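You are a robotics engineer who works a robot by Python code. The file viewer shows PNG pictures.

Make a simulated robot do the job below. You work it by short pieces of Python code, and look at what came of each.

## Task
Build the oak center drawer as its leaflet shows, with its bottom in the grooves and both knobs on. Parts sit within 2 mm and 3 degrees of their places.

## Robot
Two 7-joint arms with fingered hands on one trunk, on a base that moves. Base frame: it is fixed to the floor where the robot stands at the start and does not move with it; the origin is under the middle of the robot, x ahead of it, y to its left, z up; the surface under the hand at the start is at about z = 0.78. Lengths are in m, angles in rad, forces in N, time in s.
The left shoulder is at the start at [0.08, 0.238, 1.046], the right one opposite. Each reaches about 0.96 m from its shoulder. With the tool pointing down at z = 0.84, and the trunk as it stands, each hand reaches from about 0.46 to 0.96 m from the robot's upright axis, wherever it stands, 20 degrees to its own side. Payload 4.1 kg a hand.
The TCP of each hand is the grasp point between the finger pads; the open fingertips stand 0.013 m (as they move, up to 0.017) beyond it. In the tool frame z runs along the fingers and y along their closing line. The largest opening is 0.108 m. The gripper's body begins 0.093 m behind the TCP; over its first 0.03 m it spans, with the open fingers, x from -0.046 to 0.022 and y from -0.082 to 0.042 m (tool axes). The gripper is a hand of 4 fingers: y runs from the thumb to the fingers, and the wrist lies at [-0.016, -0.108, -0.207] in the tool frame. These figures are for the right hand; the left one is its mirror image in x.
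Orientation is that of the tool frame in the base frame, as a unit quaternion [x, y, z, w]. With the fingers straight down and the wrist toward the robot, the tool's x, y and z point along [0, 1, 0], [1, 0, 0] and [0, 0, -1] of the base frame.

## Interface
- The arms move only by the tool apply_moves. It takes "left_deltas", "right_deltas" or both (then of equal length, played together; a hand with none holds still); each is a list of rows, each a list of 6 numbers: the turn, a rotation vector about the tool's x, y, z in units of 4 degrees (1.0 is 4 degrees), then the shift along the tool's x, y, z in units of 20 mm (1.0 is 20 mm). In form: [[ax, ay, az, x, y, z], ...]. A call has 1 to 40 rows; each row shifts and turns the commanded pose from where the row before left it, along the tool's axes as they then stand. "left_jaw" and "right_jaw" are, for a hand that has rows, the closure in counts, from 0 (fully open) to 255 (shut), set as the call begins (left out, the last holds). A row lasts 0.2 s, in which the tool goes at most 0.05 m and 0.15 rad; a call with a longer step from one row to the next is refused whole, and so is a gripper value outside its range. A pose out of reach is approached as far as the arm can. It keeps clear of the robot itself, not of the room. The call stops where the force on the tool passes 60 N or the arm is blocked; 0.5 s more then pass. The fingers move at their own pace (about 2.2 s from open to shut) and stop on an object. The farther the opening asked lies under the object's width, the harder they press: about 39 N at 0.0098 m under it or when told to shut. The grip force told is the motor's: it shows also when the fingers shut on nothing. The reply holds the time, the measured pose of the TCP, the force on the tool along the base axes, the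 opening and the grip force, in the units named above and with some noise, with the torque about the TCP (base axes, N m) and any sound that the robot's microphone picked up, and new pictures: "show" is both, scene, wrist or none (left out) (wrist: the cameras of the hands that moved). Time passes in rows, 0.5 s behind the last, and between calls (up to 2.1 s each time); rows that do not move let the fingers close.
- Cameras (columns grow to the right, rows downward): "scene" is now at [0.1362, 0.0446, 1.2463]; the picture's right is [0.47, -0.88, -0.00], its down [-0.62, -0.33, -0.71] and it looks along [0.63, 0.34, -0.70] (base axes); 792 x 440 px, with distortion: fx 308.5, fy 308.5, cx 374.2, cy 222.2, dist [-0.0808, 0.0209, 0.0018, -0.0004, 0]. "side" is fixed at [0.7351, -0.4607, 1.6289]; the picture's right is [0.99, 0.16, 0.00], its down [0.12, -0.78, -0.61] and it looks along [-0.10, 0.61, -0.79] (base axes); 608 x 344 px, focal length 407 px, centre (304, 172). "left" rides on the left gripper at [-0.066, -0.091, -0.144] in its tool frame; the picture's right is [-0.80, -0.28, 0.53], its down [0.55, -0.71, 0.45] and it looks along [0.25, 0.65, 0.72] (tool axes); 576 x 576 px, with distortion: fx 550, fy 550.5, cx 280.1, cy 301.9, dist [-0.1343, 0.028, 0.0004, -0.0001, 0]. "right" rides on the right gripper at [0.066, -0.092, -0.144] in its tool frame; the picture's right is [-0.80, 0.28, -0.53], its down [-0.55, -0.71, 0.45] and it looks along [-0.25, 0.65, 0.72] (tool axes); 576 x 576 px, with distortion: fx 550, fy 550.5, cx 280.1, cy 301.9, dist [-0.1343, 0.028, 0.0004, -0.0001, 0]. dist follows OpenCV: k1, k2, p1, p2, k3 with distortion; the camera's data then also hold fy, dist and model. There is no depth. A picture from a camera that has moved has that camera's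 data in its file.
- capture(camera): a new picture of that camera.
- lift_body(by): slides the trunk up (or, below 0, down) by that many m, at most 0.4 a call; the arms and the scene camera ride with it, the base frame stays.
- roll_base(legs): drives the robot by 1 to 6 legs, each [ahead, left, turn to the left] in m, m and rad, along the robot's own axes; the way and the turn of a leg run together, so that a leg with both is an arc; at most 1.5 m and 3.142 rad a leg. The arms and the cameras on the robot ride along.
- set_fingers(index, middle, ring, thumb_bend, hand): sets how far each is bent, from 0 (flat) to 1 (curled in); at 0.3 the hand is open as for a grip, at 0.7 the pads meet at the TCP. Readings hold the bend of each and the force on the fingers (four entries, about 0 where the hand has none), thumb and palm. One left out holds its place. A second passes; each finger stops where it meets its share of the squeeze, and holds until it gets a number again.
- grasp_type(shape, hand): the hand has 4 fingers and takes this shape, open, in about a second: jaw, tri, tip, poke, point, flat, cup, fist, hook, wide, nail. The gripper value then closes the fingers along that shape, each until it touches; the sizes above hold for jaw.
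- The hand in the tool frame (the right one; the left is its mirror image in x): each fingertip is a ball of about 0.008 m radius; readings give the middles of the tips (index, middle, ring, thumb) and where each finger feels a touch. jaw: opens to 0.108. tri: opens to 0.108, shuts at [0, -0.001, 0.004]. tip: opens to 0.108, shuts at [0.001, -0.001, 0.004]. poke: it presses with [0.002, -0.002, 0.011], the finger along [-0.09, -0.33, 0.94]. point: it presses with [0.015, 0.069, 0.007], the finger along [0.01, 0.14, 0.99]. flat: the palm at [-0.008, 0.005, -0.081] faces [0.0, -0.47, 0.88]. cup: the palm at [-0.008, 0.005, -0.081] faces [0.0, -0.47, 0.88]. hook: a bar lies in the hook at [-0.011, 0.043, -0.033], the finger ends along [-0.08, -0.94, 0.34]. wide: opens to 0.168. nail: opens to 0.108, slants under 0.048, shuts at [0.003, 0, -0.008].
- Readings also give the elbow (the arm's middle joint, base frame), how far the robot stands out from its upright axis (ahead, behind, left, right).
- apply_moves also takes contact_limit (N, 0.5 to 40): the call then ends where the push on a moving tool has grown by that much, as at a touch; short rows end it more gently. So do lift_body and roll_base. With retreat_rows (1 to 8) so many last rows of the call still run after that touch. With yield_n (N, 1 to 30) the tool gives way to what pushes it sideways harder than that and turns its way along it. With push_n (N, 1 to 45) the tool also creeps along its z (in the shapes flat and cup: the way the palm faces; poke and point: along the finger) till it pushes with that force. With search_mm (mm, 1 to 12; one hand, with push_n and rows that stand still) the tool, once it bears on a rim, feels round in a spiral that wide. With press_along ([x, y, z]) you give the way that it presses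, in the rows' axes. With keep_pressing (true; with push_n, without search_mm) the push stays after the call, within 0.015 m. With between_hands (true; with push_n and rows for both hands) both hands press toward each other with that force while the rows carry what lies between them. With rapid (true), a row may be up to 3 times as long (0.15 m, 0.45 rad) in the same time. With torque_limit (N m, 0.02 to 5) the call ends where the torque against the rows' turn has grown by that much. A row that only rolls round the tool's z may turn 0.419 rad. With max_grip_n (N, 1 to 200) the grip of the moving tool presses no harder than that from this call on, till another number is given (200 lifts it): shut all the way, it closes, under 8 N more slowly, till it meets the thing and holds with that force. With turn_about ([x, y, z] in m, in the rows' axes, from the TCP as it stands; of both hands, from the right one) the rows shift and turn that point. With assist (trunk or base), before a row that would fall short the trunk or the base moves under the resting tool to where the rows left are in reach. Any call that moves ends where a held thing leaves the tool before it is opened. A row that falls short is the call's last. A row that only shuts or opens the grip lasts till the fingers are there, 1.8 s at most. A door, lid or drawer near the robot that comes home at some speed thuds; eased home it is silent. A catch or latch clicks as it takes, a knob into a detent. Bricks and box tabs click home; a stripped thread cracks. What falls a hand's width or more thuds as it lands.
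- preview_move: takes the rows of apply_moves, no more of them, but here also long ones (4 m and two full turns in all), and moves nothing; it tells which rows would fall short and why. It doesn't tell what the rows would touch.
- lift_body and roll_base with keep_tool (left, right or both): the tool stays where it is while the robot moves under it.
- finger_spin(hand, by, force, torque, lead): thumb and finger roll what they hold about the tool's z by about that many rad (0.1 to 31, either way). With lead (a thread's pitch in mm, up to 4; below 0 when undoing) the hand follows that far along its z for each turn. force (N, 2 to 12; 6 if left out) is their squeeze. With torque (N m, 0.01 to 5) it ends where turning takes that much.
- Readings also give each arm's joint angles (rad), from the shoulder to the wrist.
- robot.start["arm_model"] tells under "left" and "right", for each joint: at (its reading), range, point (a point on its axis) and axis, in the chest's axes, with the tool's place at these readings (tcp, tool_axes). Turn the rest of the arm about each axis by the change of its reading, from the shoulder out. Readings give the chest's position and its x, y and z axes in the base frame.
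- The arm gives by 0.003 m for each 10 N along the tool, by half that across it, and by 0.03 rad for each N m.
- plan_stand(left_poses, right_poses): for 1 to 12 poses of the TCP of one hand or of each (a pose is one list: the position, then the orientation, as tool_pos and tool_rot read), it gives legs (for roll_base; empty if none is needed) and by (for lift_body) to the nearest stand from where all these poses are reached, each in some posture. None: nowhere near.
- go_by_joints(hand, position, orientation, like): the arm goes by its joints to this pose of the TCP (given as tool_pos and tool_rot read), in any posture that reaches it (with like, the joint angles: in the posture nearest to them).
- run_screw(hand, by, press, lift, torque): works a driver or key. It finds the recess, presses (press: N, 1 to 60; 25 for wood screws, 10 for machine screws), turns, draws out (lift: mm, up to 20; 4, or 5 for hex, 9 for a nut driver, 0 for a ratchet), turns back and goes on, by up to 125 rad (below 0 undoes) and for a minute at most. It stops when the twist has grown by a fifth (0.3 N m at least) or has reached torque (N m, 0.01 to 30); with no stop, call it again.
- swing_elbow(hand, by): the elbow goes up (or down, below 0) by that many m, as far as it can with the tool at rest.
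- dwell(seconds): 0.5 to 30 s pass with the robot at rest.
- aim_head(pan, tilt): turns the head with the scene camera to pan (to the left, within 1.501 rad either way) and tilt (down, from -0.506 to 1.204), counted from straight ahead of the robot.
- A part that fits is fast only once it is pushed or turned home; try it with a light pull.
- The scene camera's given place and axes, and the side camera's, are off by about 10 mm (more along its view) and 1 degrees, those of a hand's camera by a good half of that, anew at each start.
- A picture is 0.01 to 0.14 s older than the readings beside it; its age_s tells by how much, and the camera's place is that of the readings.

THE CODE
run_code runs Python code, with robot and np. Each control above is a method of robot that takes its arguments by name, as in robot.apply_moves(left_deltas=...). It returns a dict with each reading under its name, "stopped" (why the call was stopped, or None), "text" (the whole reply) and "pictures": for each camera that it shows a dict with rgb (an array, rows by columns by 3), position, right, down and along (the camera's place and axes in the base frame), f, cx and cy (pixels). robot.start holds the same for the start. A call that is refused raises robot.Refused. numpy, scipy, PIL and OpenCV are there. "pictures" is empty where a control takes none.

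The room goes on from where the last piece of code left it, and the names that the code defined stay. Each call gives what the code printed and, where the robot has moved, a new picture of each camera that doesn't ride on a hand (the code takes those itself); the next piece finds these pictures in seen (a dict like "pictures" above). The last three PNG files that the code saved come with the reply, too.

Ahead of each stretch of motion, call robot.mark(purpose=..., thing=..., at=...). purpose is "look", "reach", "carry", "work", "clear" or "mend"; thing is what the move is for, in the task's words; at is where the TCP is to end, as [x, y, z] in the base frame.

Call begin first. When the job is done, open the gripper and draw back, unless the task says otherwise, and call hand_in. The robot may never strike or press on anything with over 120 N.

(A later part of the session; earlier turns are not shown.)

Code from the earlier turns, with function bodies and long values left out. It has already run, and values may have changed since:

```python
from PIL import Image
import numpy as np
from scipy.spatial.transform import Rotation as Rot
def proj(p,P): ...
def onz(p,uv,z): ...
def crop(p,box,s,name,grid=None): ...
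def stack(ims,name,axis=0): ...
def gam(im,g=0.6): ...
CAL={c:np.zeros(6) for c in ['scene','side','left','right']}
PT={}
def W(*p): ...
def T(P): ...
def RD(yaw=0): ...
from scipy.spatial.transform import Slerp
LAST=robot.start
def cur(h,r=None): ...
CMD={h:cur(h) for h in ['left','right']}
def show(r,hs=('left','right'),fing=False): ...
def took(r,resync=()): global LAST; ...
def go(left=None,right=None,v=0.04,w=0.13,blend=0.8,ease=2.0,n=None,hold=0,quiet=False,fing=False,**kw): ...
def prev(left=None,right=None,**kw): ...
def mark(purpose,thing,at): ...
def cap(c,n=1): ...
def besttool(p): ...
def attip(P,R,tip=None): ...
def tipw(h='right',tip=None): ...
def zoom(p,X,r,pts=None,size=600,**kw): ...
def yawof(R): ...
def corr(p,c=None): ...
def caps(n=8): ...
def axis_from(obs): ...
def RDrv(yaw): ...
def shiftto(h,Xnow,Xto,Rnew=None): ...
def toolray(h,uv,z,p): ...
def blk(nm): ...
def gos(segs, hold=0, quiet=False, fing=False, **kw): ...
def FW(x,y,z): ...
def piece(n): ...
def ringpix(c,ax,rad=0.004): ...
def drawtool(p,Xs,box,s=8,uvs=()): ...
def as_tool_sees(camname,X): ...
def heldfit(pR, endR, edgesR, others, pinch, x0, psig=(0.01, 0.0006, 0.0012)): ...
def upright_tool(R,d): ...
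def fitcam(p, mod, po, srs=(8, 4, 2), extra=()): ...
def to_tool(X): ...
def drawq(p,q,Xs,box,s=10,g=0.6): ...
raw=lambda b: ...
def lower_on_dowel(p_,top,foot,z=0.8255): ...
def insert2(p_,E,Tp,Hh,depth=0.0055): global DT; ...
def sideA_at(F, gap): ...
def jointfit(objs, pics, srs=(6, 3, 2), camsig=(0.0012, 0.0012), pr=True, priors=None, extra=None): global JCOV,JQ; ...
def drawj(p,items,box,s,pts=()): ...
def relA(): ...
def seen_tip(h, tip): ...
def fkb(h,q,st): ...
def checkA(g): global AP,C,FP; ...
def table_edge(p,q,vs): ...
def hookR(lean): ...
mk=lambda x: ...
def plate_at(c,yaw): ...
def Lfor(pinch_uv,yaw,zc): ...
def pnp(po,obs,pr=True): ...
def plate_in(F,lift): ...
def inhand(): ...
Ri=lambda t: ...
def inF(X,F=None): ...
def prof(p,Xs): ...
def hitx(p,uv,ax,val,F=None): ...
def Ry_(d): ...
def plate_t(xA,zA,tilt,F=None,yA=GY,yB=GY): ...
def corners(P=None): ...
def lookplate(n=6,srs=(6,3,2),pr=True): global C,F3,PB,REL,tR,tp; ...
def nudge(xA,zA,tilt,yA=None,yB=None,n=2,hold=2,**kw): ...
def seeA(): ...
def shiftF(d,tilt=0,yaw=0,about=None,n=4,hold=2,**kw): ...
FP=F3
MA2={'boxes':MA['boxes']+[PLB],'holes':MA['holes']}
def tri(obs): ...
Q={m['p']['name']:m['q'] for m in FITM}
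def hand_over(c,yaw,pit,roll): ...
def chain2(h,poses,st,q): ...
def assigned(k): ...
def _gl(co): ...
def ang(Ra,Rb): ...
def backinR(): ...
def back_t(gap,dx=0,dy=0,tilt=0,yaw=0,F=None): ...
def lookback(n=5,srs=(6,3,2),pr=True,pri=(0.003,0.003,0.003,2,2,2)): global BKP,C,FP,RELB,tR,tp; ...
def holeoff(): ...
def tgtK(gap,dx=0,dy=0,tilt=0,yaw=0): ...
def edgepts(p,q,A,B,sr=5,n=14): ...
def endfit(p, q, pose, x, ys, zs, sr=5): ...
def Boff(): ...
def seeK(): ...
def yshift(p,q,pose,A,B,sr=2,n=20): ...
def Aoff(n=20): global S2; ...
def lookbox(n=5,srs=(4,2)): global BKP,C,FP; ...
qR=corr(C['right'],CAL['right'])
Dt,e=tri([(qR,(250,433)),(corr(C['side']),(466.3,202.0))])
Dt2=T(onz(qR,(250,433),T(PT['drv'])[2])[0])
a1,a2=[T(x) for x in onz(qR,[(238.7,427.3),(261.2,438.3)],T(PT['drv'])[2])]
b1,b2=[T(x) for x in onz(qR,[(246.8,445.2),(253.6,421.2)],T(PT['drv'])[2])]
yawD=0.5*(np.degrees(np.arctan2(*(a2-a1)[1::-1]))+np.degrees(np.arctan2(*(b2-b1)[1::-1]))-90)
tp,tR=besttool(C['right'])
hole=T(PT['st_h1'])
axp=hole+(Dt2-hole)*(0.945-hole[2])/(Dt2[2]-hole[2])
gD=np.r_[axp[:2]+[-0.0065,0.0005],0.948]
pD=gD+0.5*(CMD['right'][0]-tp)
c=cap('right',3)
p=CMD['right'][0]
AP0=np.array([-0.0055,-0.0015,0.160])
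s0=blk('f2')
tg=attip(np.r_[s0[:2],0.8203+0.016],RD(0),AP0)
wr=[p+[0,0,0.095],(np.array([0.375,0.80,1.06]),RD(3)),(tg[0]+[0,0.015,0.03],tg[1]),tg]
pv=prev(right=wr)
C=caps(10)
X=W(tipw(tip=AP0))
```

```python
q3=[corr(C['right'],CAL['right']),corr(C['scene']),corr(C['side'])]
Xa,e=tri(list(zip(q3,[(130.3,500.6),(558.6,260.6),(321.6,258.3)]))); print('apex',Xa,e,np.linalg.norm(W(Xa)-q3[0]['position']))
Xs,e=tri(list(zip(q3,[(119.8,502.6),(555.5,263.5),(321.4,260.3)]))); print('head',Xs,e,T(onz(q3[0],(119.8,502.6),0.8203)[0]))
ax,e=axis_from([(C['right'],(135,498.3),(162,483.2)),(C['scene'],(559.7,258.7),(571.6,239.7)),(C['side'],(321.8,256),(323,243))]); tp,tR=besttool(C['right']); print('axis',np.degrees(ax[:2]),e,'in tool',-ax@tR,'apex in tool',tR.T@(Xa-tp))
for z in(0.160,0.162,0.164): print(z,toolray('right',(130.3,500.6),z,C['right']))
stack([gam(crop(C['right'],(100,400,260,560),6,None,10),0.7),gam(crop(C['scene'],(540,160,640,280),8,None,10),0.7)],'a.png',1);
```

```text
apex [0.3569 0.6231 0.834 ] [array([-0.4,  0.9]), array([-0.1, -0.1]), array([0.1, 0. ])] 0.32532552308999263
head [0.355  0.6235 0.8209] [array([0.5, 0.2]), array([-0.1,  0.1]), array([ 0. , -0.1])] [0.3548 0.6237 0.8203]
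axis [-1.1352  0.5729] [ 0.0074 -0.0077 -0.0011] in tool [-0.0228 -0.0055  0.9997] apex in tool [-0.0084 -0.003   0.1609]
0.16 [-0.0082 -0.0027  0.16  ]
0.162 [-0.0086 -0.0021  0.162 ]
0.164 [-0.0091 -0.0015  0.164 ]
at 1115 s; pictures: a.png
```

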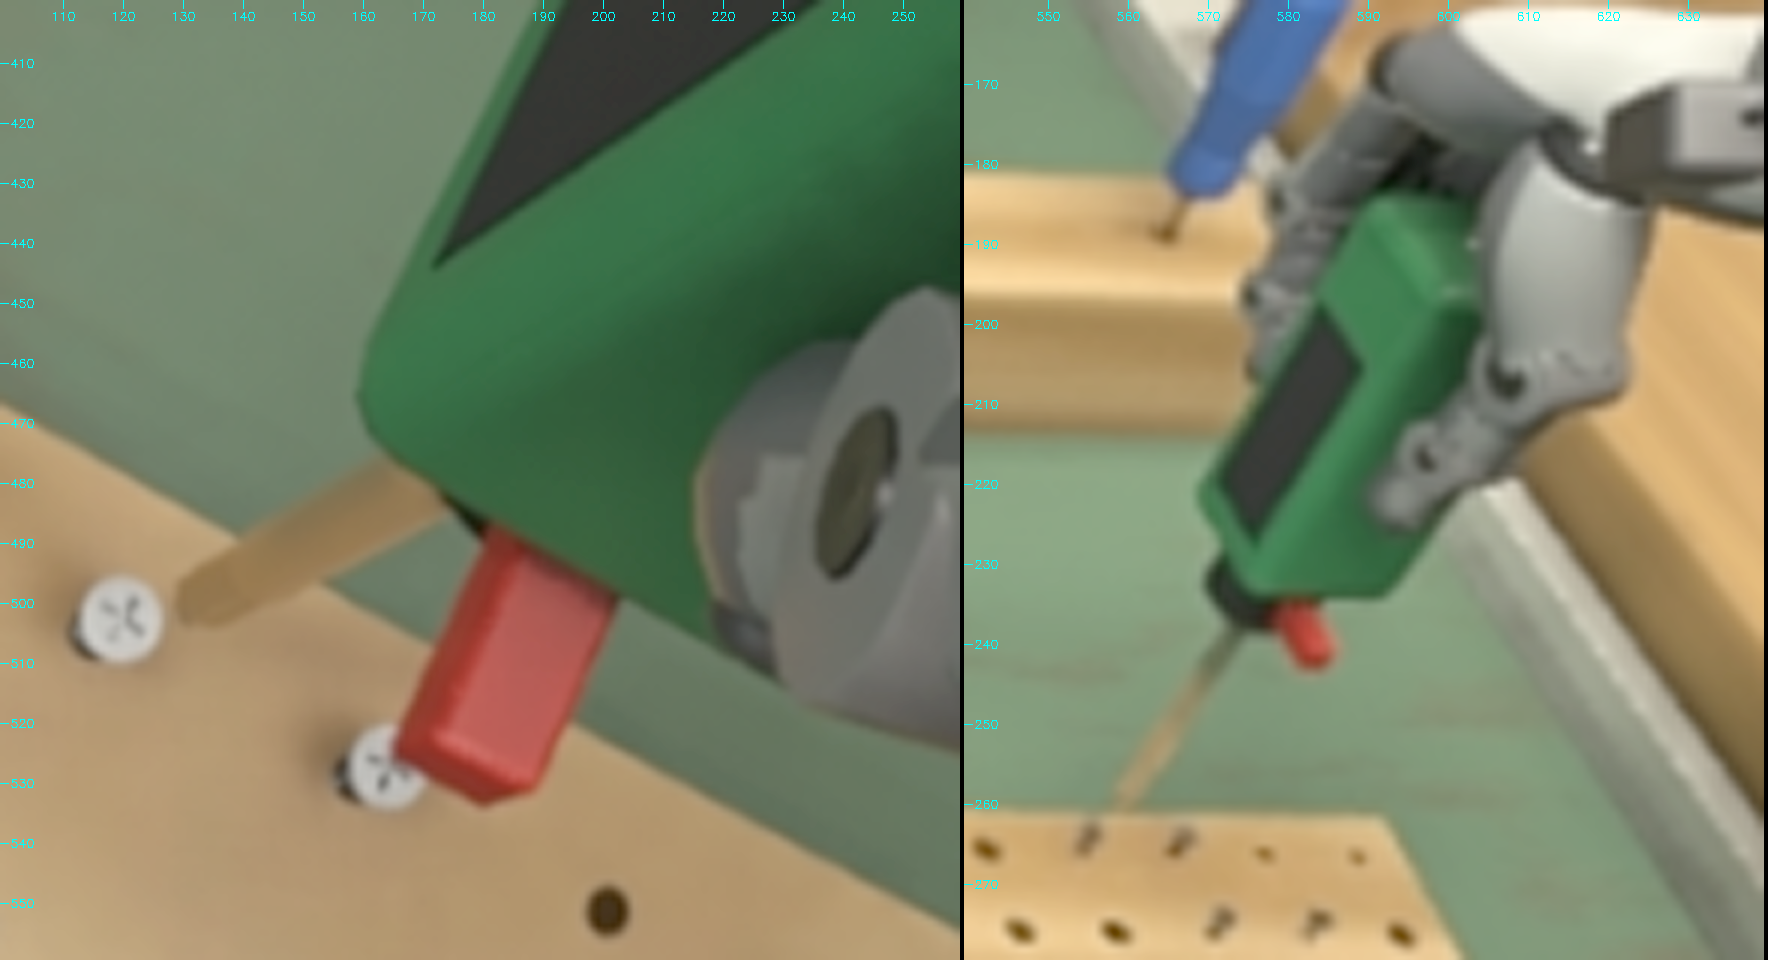

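```python
APEX=np.array([-0.0084,-0.0026,0.1612]); DAX=np.array([-0.019,-0.006,1.]); DAX/=np.linalg.norm(DAX)
def pickscrew(Xhead,yaw=0):
    tp,tR=besttool(C['right']); Xa=tp+tR@APEX
    t=shiftto('right',Xa,Xhead+[0,0,0.0045],RDrv(yaw)); t=(t[0]-np.r_[(0.25*(CMD['right'][0]-cur('right')[0]))[:2],0],t[1])
    mark('work','screw',t[0])
    go(right=[t],v=0.005,ease=1,quiet=True); print('apex - head',tipw(tip=APEX)-Xhead)
    r=took(robot.run_screw(hand='right',by=0.5,press=6,lift=20),['right']); print(r['text'].splitlines()[-3:]); print(cur('right')[0],tipw(tip=APEX))
    return r
Xh=T(onz(q3[0],(119.8,502.6),0.8205)[0])
r=pickscrew(Xh)
C=caps(6); X=W(tipw(tip=APEX))
stack([zoom(C[c],X-[0,0,0.01],r_,[X],size=640) for c,r_ in(('right',40),('scene',20),('side',20))],'a.png',1);
```

```text
apex - head [ 0.0011 -0.0005  0.0039]
['head pan, tilt: [0.002, 0.801]', 'stops so far: 4, the hardest at 68 N', 'turned: 0.0']
[0.359  0.6236 0.9991] [0.3554 0.6222 0.8377]
at 1156 s; pictures: scene, side, a.png
```

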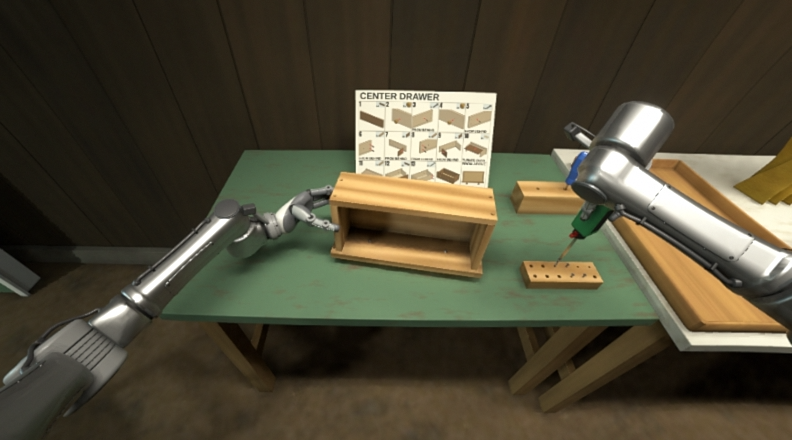

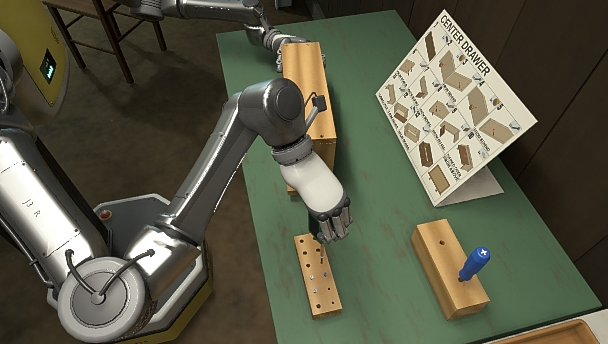

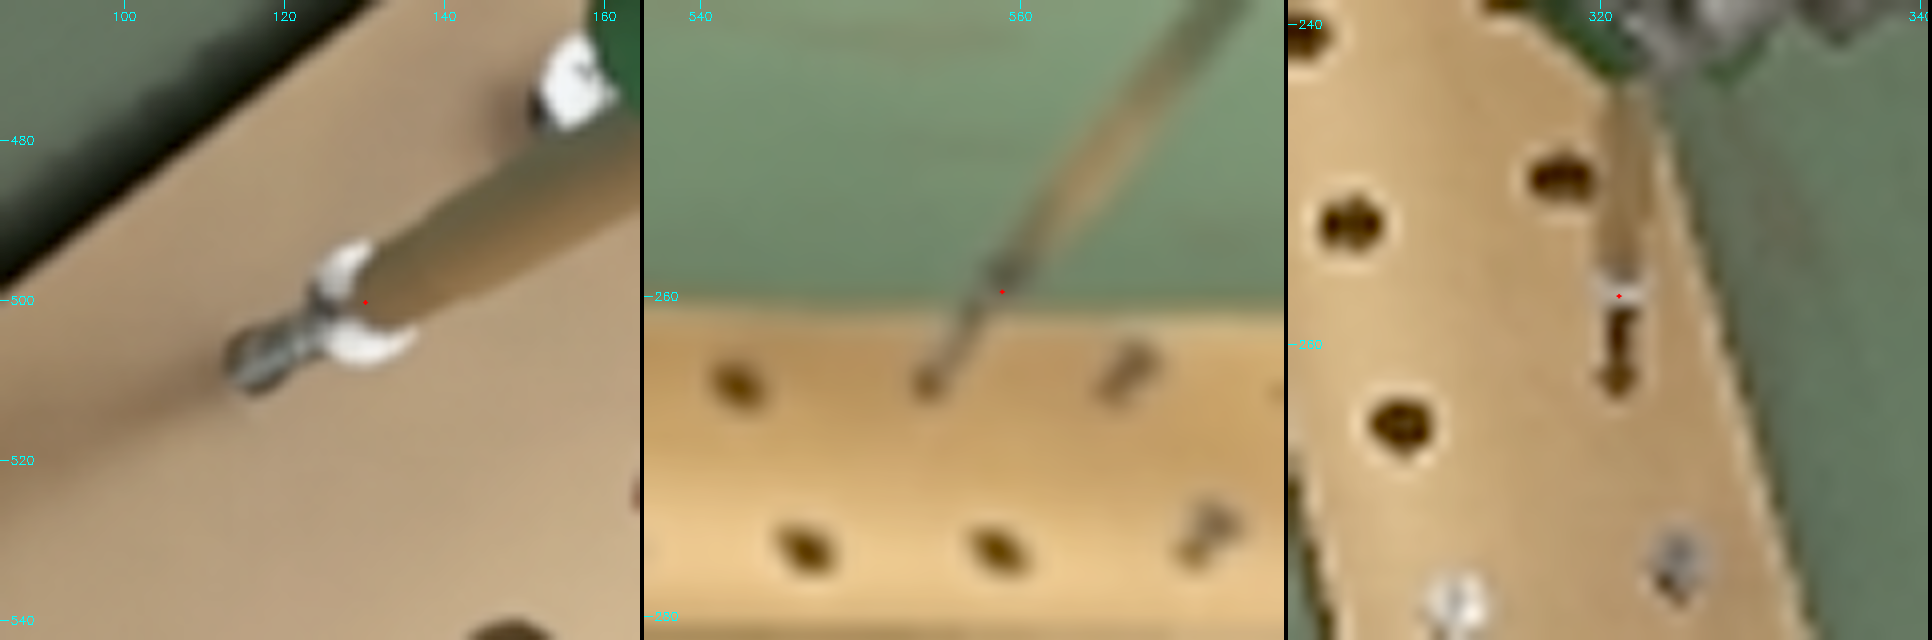

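```python
print('yaw',yawof(cur('right')[1]),LAST['right_joint angles'],'axis',cur('right')[1]@DAX)
SH={'Af':(-0.1625,-0.0265),'An':(-0.1625,0.0275),'Bf':(0.1625,-0.0265),'Bn':(0.1625,0.0275)}
def shole(nm,z=0.1655): return FW(*SH[nm],z)
def Rscrew(yaw): return Rot.align_vectors([FP[1][:,2]],[[0,0,1.]])[0].as_matrix()@RDrv(yaw)
def carry_screw(nm,yaw,hgt=0.043):
    p,R=CMD['right']; tg=attip(shole(nm)+hgt*FP[1][:,2],Rscrew(yaw),APEX); Sl=Slerp([0,1],Rot.from_matrix([R,tg[1]]))
    w=[p+[0,0,0.045],(np.array([0.33,0.62,1.16]),Sl(0.55).as_matrix()),(np.array([0.24,0.635,1.23]),Sl(0.9).as_matrix()),(tg[0]+[0.015,0,0.018],tg[1]),tg]
    pv=prev(right=w,v=0.035,w=0.12)
    if 'every row' not in pv['text']: return None
    mark('carry','screw',tg[0]-[0,0,0.025])
    r=gos([dict(right=[p-0.022*(R@DAX)],v=0.007,ease=1),dict(right=w,v=0.035,w=0.12,ease=2.5)],hold=3); print(r['right_joint angles']); return r
r=carry_screw('Af',20)
MB3={'boxes':MA2['boxes'][:3]+[((-0.17,-0.05675,0.1505),(0.17,0.04375,0.1655))],'holes':{}}
def lookscrew(nm,n=8):
    global C,FP,Q
    C=caps(n); FP,=jointfit([(MB3,FP)],list(C.values()),srs=(5,3,2),priors=[(0.002,0.002,0.0005,0.5,0.5,1.)]); Q=dict(JQ)
    H=shole(nm); out=[]
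    for c,r_ in(('right',32),('scene',16),('side',16)):
        u=proj(Q[c],W(H+[0,0,0.016]))[0]; b=(int(u[0]-r_),int(u[1]-r_),int(u[0]+r_),int(u[1]+r_)); print(c,'hole px',proj(Q[c],W(H))[0].round(1))
        out.append(drawq(C[c],Q[c],[H+z*FP[1][:,2] for z in np.arange(0,0.046,0.005)],b,640//(2*r_),0.7))
    stack(out,'a.png',1)
lookscrew('Af')
```

```text
yaw -66.16893179254285 [0.616, 1.11, -0.534, 2.087, 0.672, -2.004, 1.857] axis [-0.026   0.0261 -0.9993]
18 rows: every row is in reach
right fingertips at the last pose, as now bent (base frame): [[0.69, 0.153, 1.19], [0.702, 0.141, 1.189], [0.712, 0.125, 1.193], [0.658, 0.111, 1.191]]
right p [0.1474 0.6744 1.193 ] d(mm) [-1.8  0.6 -1.1] dR [-0.  -0.   0.2] F [-0.1  0.3 -3. ] M [ 0.    0.03 -0.03] w 0.0286 g 39.0
  | left_mean force: [0.49, -0.52, 1.4] | left_touch: [[-0.01, 0.0485, 0.0013], [0.0094, 0.0484, 0.0061], [0.0265, 0.048, 0.0002], [0.0062, -0.0514, -0.0031]] | right_mean force: [-0.23, -0.12, -3.04] | right_touch: [[0.0061, 0.0192, 0.0034], [-0.0101, 0.0186, 0.0041], [-0.0253, 0.0169, -0.001], [-0.0014, -0.0243, 0.0034]] | right joints allow a turn about the tool's z of: [2.967, -3.142] | stops so far: 4, the hardest at 68 N
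[1.196, 1.15, -0.644, 2.03, 1.333, -1.492, 0.737]
 obj 0 left 92 0 mad 0.12; obj 0 right 55 0 mad 0.04; obj 0 scene 138 0 mad 0.13; obj 0 side 51 0 mad 0.10;
right hole px [111.9 519.4]
scene hole px [490.1 196.4]
side hole px [321.4 135.6]
at 1161 s; pictures: scene, side, a.png
```

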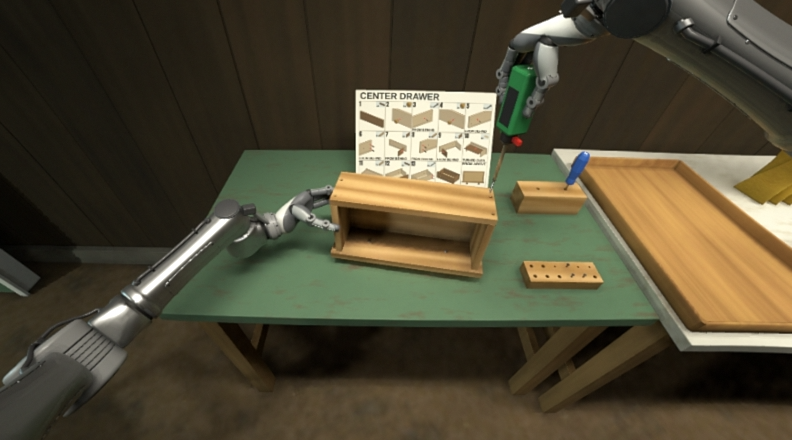

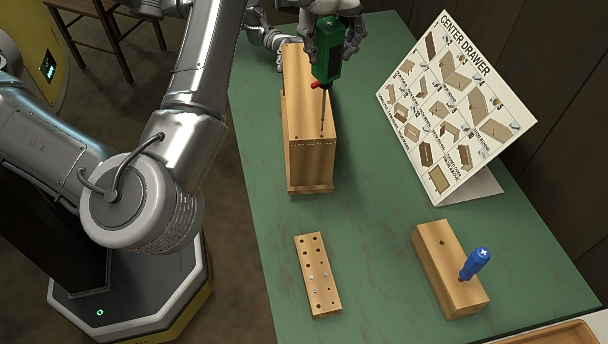

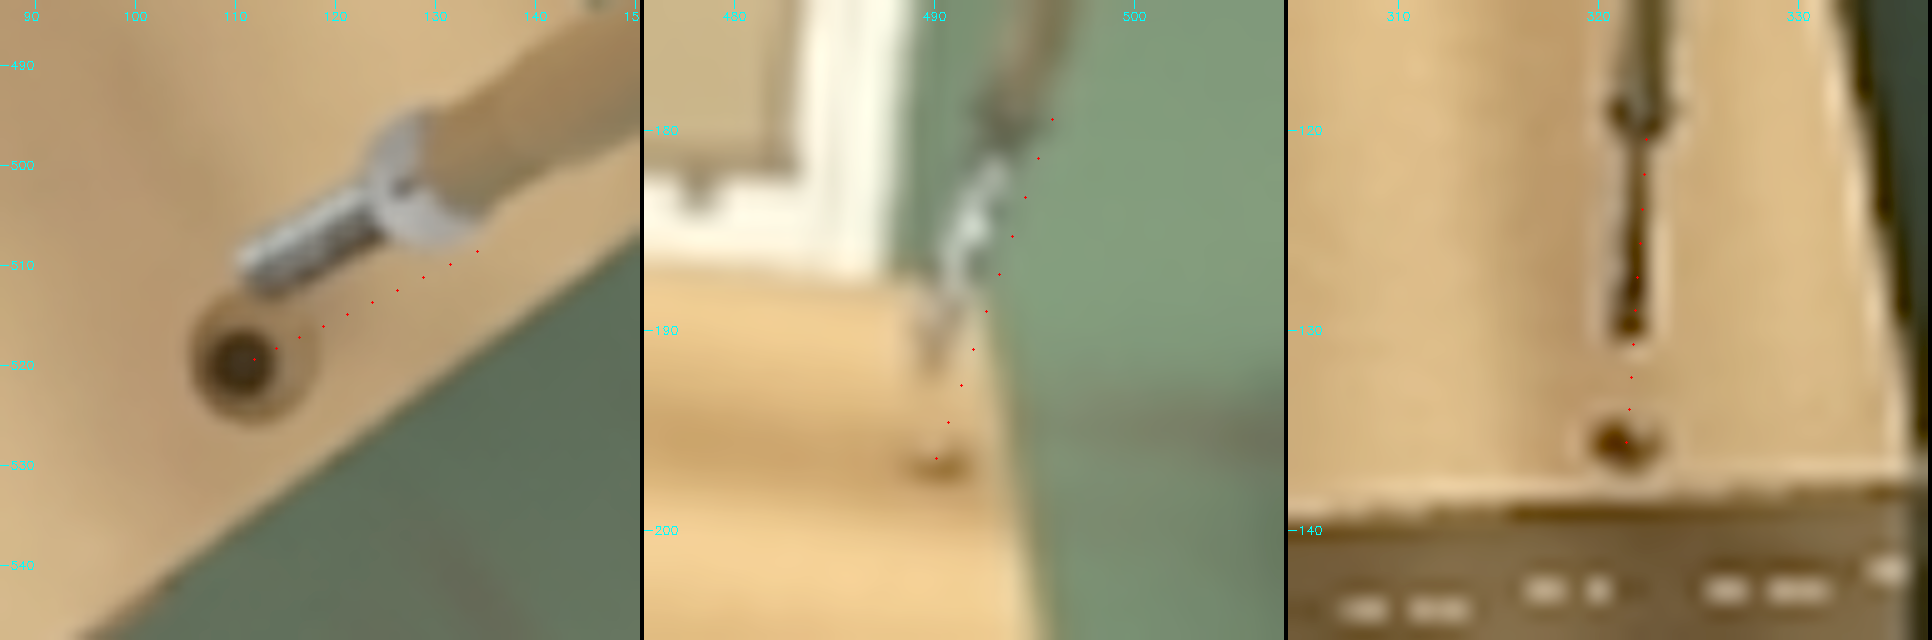

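```python
def screwpose(tipuv,headuv,nm):
    cams=('right','scene','side')
    Xt,e1=tri([(Q[c],u) for c,u in zip(cams,tipuv) if u]); Xh,e2=tri([(Q[c],u) for c,u in zip(cams,headuv) if u])
    H=np.r_[SH[nm],0.1655]; t=inF(Xt,FP)-H; h_=inF(Xh,FP)-H; print('tip mm',(t*1000).round(1),e1); print('head mm',(h_*1000).round(1),e2); return t,h_
t,h_=screwpose([(112.2,510.8),(489.6,191.8),(321.4,130.2)],[(129.3,501),(493.7,179),(322,119)],'Af')
tp,tR=besttool(C['right']); print('tool axis in box',FP[1].T@tR@DAX)
```

```text
tip mm [ 4.4  0.4 12.1] [array([0.7, 0.1]), array([-0.1,  0.1]), array([-0.1, -0.1])]
head mm [ 4.7  0.2 45.2] [array([0.2, 0.6]), array([-0.1,  0.2]), array([ 0.1, -0.2])]
tool axis in box [-0.0018  0.0033 -1.    ]
at 1161 s; pictures: none, as the robot has not moved
```

```python
def moveF(d,**kw):
    p,R=CMD['right']; return go(right=[p+FP[1]@np.array(d,float)],**kw)
r=moveF([-0.0042,-0.0003,-0.007],n=3,ease=0,hold=2)
lookscrew('Af')
```

```text
right p [0.1494 0.674  1.1859] d(mm) [-4.   0.6 -1.2] dR [-0.  -0.   0.2] F [-0.6  0.2 -2.9] M [ 0.01 -0.   -0.02] w 0.0286 g 39.2
  | left_mean force: [0.24, -0.43, 1.0] | left_touch: [[-0.0097, 0.048, 0.0009], [0.0084, 0.0479, 0.0038], [0.0274, 0.0476, 0.0002], [0.0058, -0.0518, -0.0027]] | right_mean force: [0.11, -0.08, -3.39] | right_touch: [[0.0073, 0.019, 0.0043], [-0.01, 0.0188, 0.0036], [-0.0262, 0.0164, -0.0003], [-0.0017, -0.0235, 0.0025]] | right joints allow a turn about the tool's z of: [2.967, -3.142] | stops so far: 4, the hardest at 68 N
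 obj 0 left 94 0 mad 0.16; obj 0 right 48 0 mad 0.08; obj 0 scene 139 0 mad 0.10; obj 0 side 51 0 mad 0.13;
right hole px [110.9 512.4]
scene hole px [490.1 196.4]
side hole px [321.5 135.6]
at 1163 s; pictures: scene, side, a.png
```

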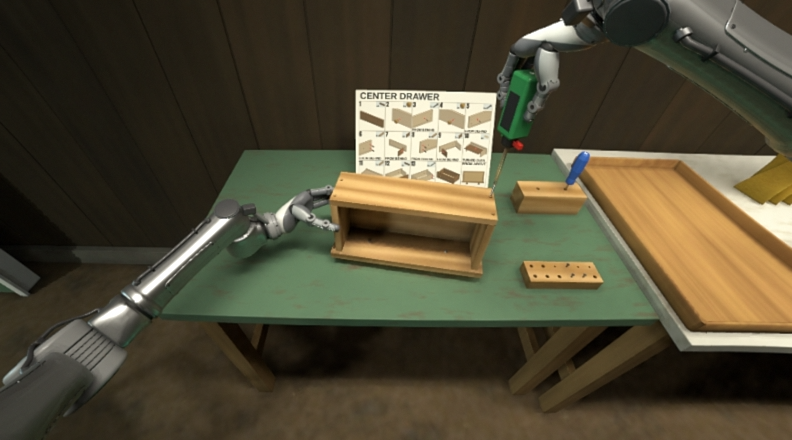

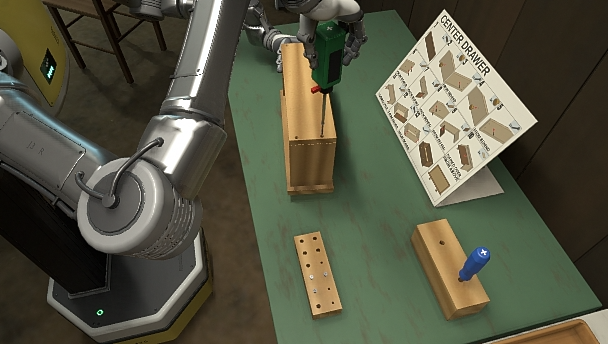

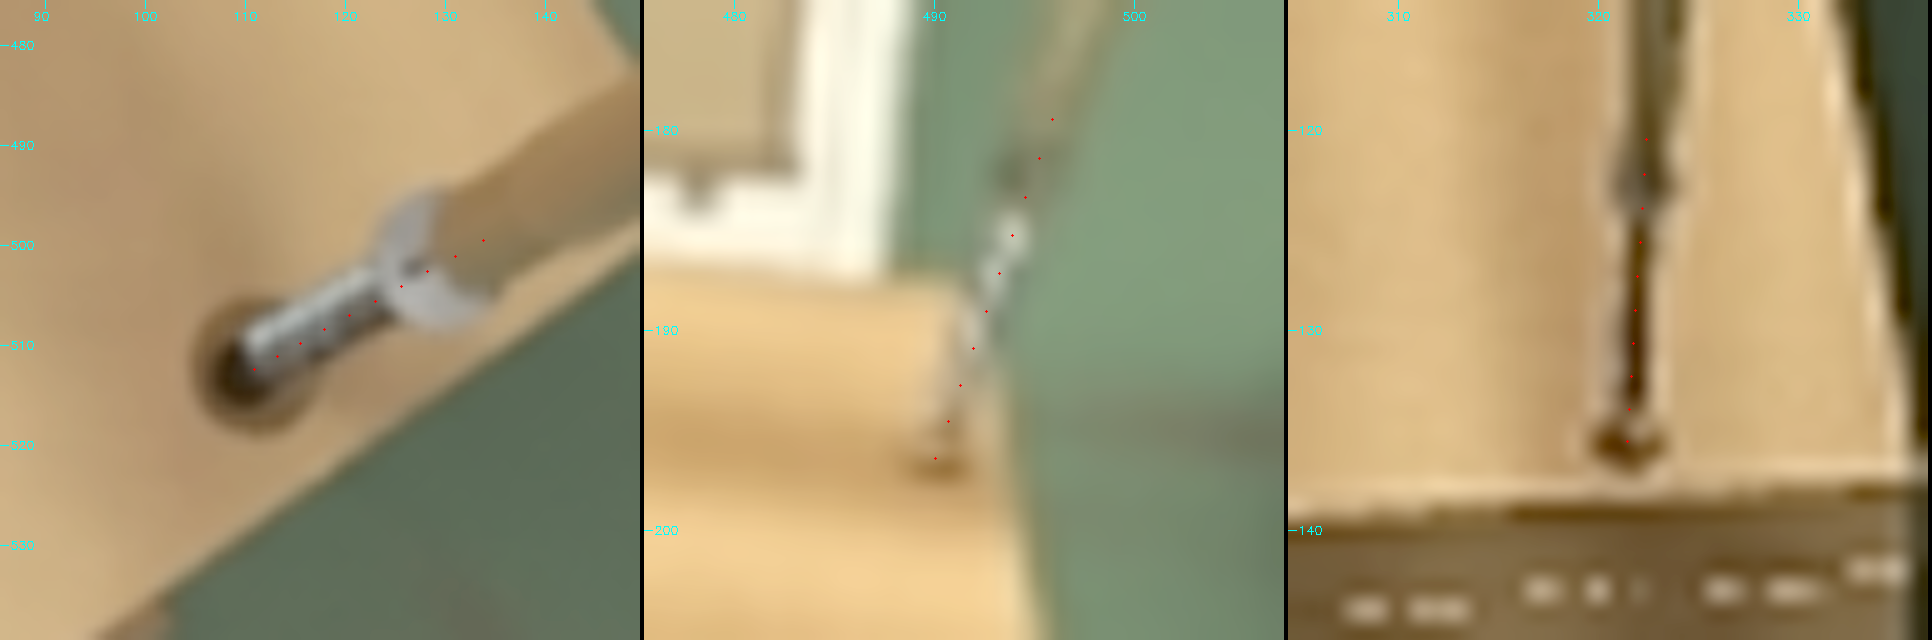

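```python
p,R=CMD['right']; z0=cur('right')[0][2]; up=FP[1][:,2]
mark('work','screw',p-0.02*up)
r=go(right=[p-0.005*up,p-0.024*up+FP[1]@[0.0012,0,0]],v=0.002,ease=0,blend=0.2,contact_limit=3); print('down',z0-cur('right')[0][2])
lookscrew('Af')
```

```text
STOPPED: stopped in row 13 (right hand): the force on the tool changed by as much as was asked; the commanded pose now lies on the row's line, as far along as the tool got
right p [0.1487 0.6731 1.164 ] d(mm) [-3.5 -0.4  0.9] dR [-0.  -0.   0.2] F [-0.1  0.3 -1.9] M [-0.03  0.   -0.01] w 0.0286 g 39.2
  | left_touch: [[-0.0103, 0.0481, 0.0013], [0.0089, 0.0481, 0.0037], [0.0262, 0.048, 0.0004], [0.0059, -0.0523, -0.002]] | right_touch: [[0.0071, 0.0187, 0.0041], [-0.0109, 0.0194, 0.0044], [-0.0252, 0.0172, -0.0003], [-0.0021, -0.0233, 0.0025]] | right joints allow a turn about the tool's z of: [2.967, -3.316] | stops so far: 4, the hardest at 68 N | stopped in row 13 (right hand): the force on the tool changed by as much as was asked; the commanded pose now lies on the row's line, as far along as the tool got
down 0.02190000000000003
 obj 0 left 94 0 mad 0.16; obj 0 right 52 0 mad 0.05; obj 0 scene 138 0 mad 0.10; obj 0 side 48 0 mad 0.14;
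right hole px [121.9 506.8]
scene hole px [490.2 196.3]
side hole px [321.6 135.6]
at 1166 s; pictures: scene, side, a.png
```

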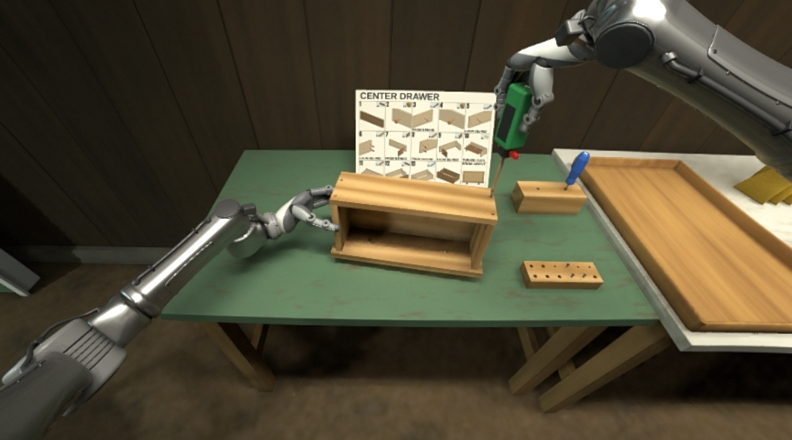

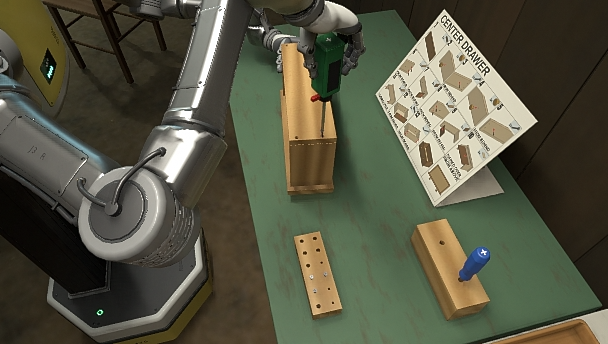

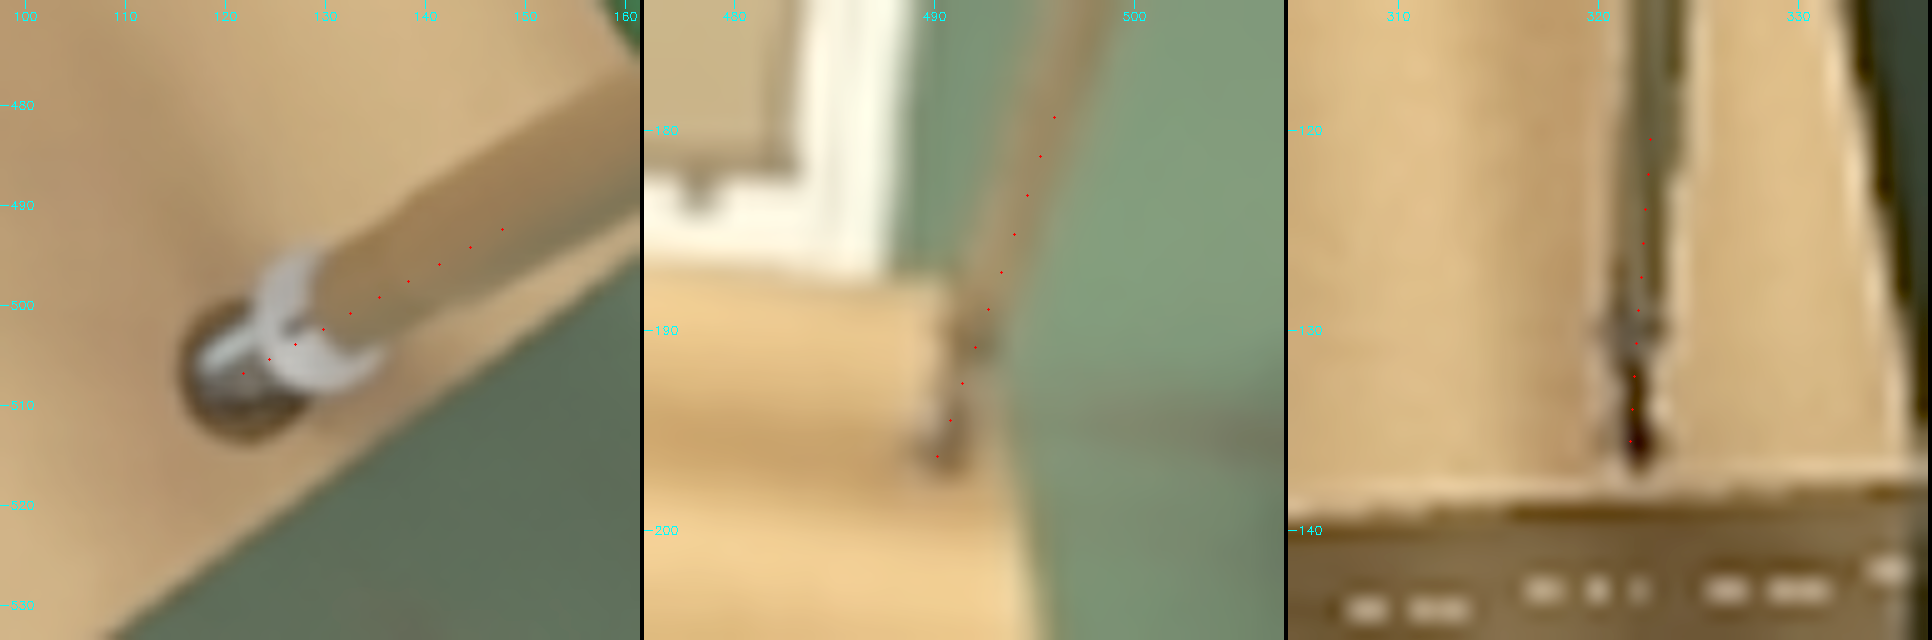

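```python
def drive(nm,press=25):
    mark('work','screw',CMD['right'][0]-0.016*FP[1][:,2]); t0=LAST['t']
    r=took(robot.run_screw(hand='right',by=110,press=press,lift=4),['right']); print('time',r['t']-t0,[l for l in r['text'].splitlines() if any(w in l for w in('turned','stopped','sound','stops so','amiss'))]); print('yaw',yawof(cur('right')[1]),'apex over face',(inF(tipw(tip=APEX),FP)-np.r_[SH[nm],0.1655])*1000); show(r,['left'])
    return r
moveF([-0.0007,0,0],n=1,ease=0,quiet=True)
r=drive('Af')
lookscrew('Af')
```

```text
time 35.700000000000045 ['stops so far: 4, the hardest at 68 N', 'turned: 0.0', 'stopped: the driver has come to a stand: the screw is home, or wants a harder push']
yaw 21.890308828227045 apex over face [-2.6025 -1.5468 -3.0479]
STOPPED: the driver has come to a stand: the screw is home, or wants a harder push
left p [-0.1699  0.7058  0.9186] d(mm) [ 1.9 -0.3  0.3] dR [-0.8  0.   0.4] F [-1.7 -0.   1. ] M [-0.13 -0.01  0.04] w 0.0936 g 30.0
  | left_touch: [[-0.0097, 0.0478, 0.0008], [0.0106, 0.0474, 0.0056], [0.0266, 0.0482, 0.0006], [0.0062, -0.0528, -0.0031]] | right_touch: [[0.0073, 0.0187, 0.0031], [-0.0102, 0.0195, 0.0043], [-0.0252, 0.016, 0.0001], [-0.0019, -0.023, 0.0034]] | stops so far: 4, the hardest at 68 N | turned: 0.0
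 obj 0 left 92 0 mad 0.16; obj 0 right 69 0 mad 0.08; obj 0 scene 139 0 mad 0.12; obj 0 side 43 0 mad 0.08;
right hole px [125.7 498.3]
scene hole px [490.  196.5]
side hole px [321.7 135.8]
at 1203 s; pictures: scene, side, a.png
```

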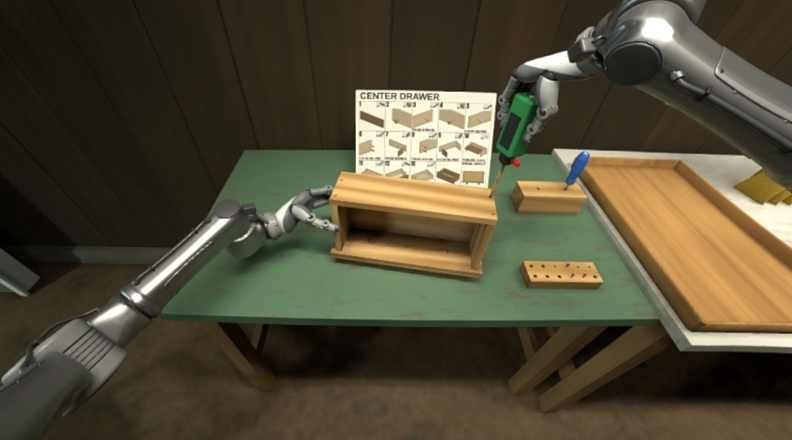

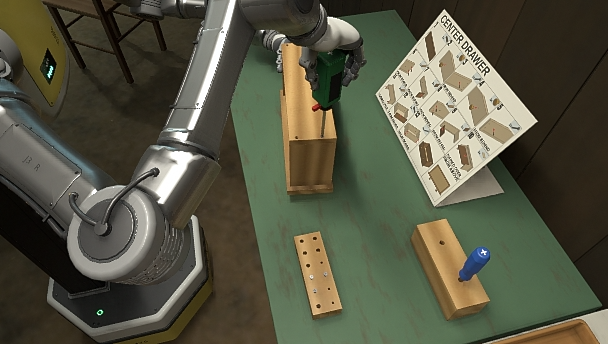

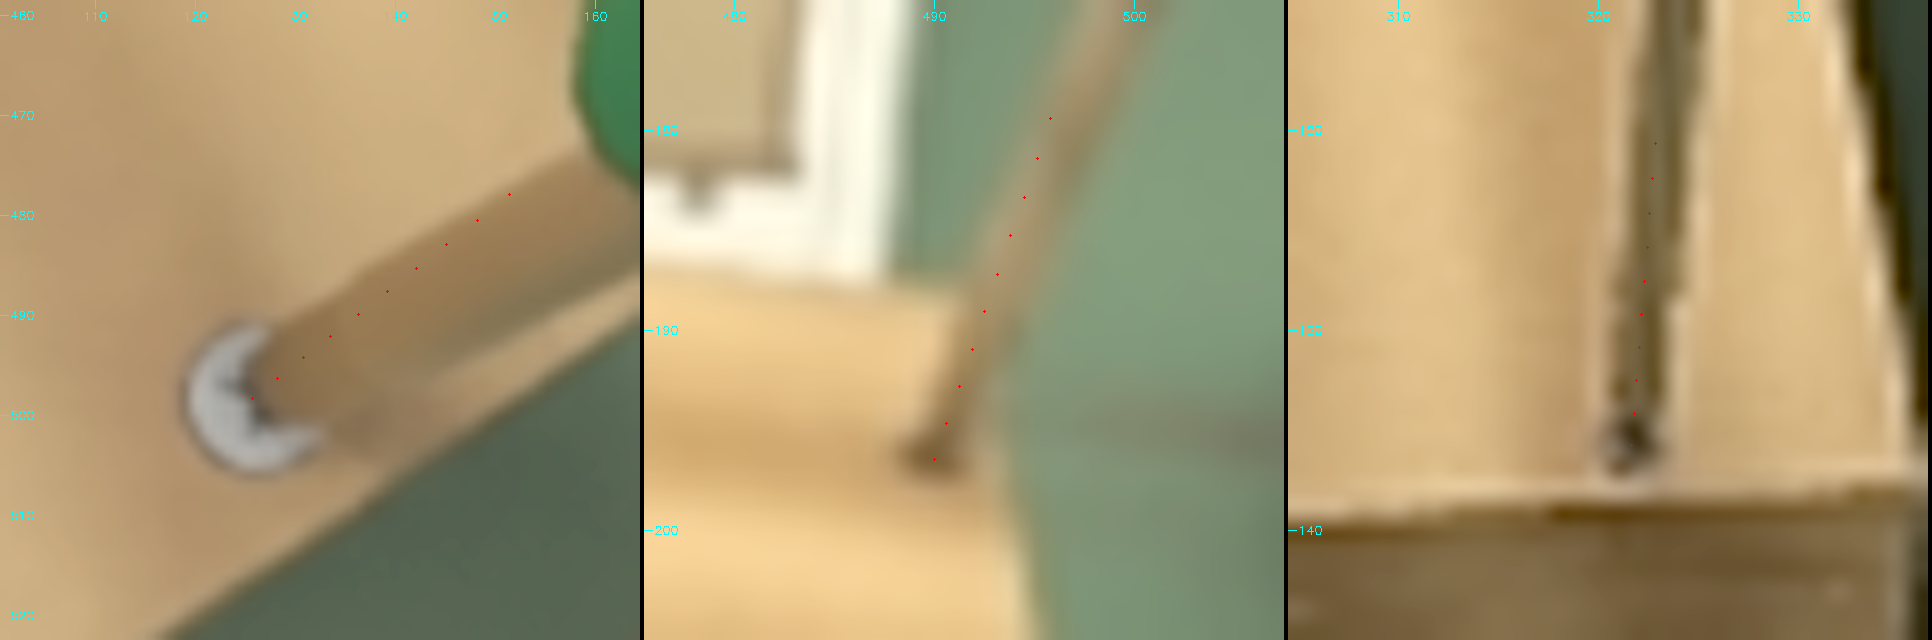

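```python
def to_block(nm,yaw=35,via=()):
    global C,s0
    p,R=CMD['right']; s0=blk(nm)+[-0.0009,-0.0008,0]; tg=attip(np.r_[s0[:2],0.8205+0.013],RDrv(yaw),APEX); Sl=Slerp([0,1],Rot.from_matrix([R,tg[1]]))
    w=[p+[0,0,0.03]]+list(via)+[(np.array([0.26,0.64,1.18]),Sl(0.6).as_matrix()),(np.r_[tg[0][:2]+[-0.025,0],1.09],tg[1]),tg[0]+[0,0,0.03],tg]
    pv=prev(right=w,v=0.035)
    if 'every row' not in pv['text']: return
    mark('reach','screw',tg[0]-[0,0,0.009])
    r=go(right=w,v=0.035,ease=2.5,hold=3); print(r['right_joint angles'])
    C=caps(8); X=W(tipw(tip=APEX)); u=proj(corr(C['side']),W(shole('Af')))[0].astype(int)
    stack([zoom(C[c],X-[0,0,0.005],r_,[X,W(s0)],size=640) for c,r_ in(('right',32),('scene',16),('side',16))],'a.png',1)
    Image.fromarray(gam(crop(C['side'],(280,120,345,155),16,None,10),0.8)).save('b.png')
to_block('f3')
```

```text
13 rows: every row is in reach
right fingertips at the last pose, as now bent (base frame): [[0.728, -0.078, 0.991], [0.743, -0.087, 0.991], [0.757, -0.099, 0.994], [0.709, -0.127, 0.991]]
right p [0.3787 0.6229 0.9946] d(mm) [-1.2  1.3 -0.2] dR [-0.2 -0.2 -0.2] F [ 0.3  0.3 -2.9] M [0.03 0.02 0.04] w 0.0287 g 38.8
  | left_mean force: [-0.93, 1.45, 0.99] | left_touch: [[-0.01, 0.0478, 0.0019], [0.0094, 0.0478, 0.0042], [0.0266, 0.048, 0.0003], [0.0062, -0.0518, -0.0036]] | right_mean force: [0.05, -0.17, -3.32] | right_touch: [[0.0073, 0.0193, 0.0037], [-0.0096, 0.0188, 0.0033], [-0.025, 0.0173, 0.0014], [-0.0025, -0.0228, 0.003]] | right joints allow a turn about the tool's z of: [2.793, -2.967] | stops so far: 4, the hardest at 68 N
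[0.457, 1.477, -0.405, 1.88, 1.637, -0.977, -0.159]
at 1206 s; pictures: scene, side, a.png, b.png
```

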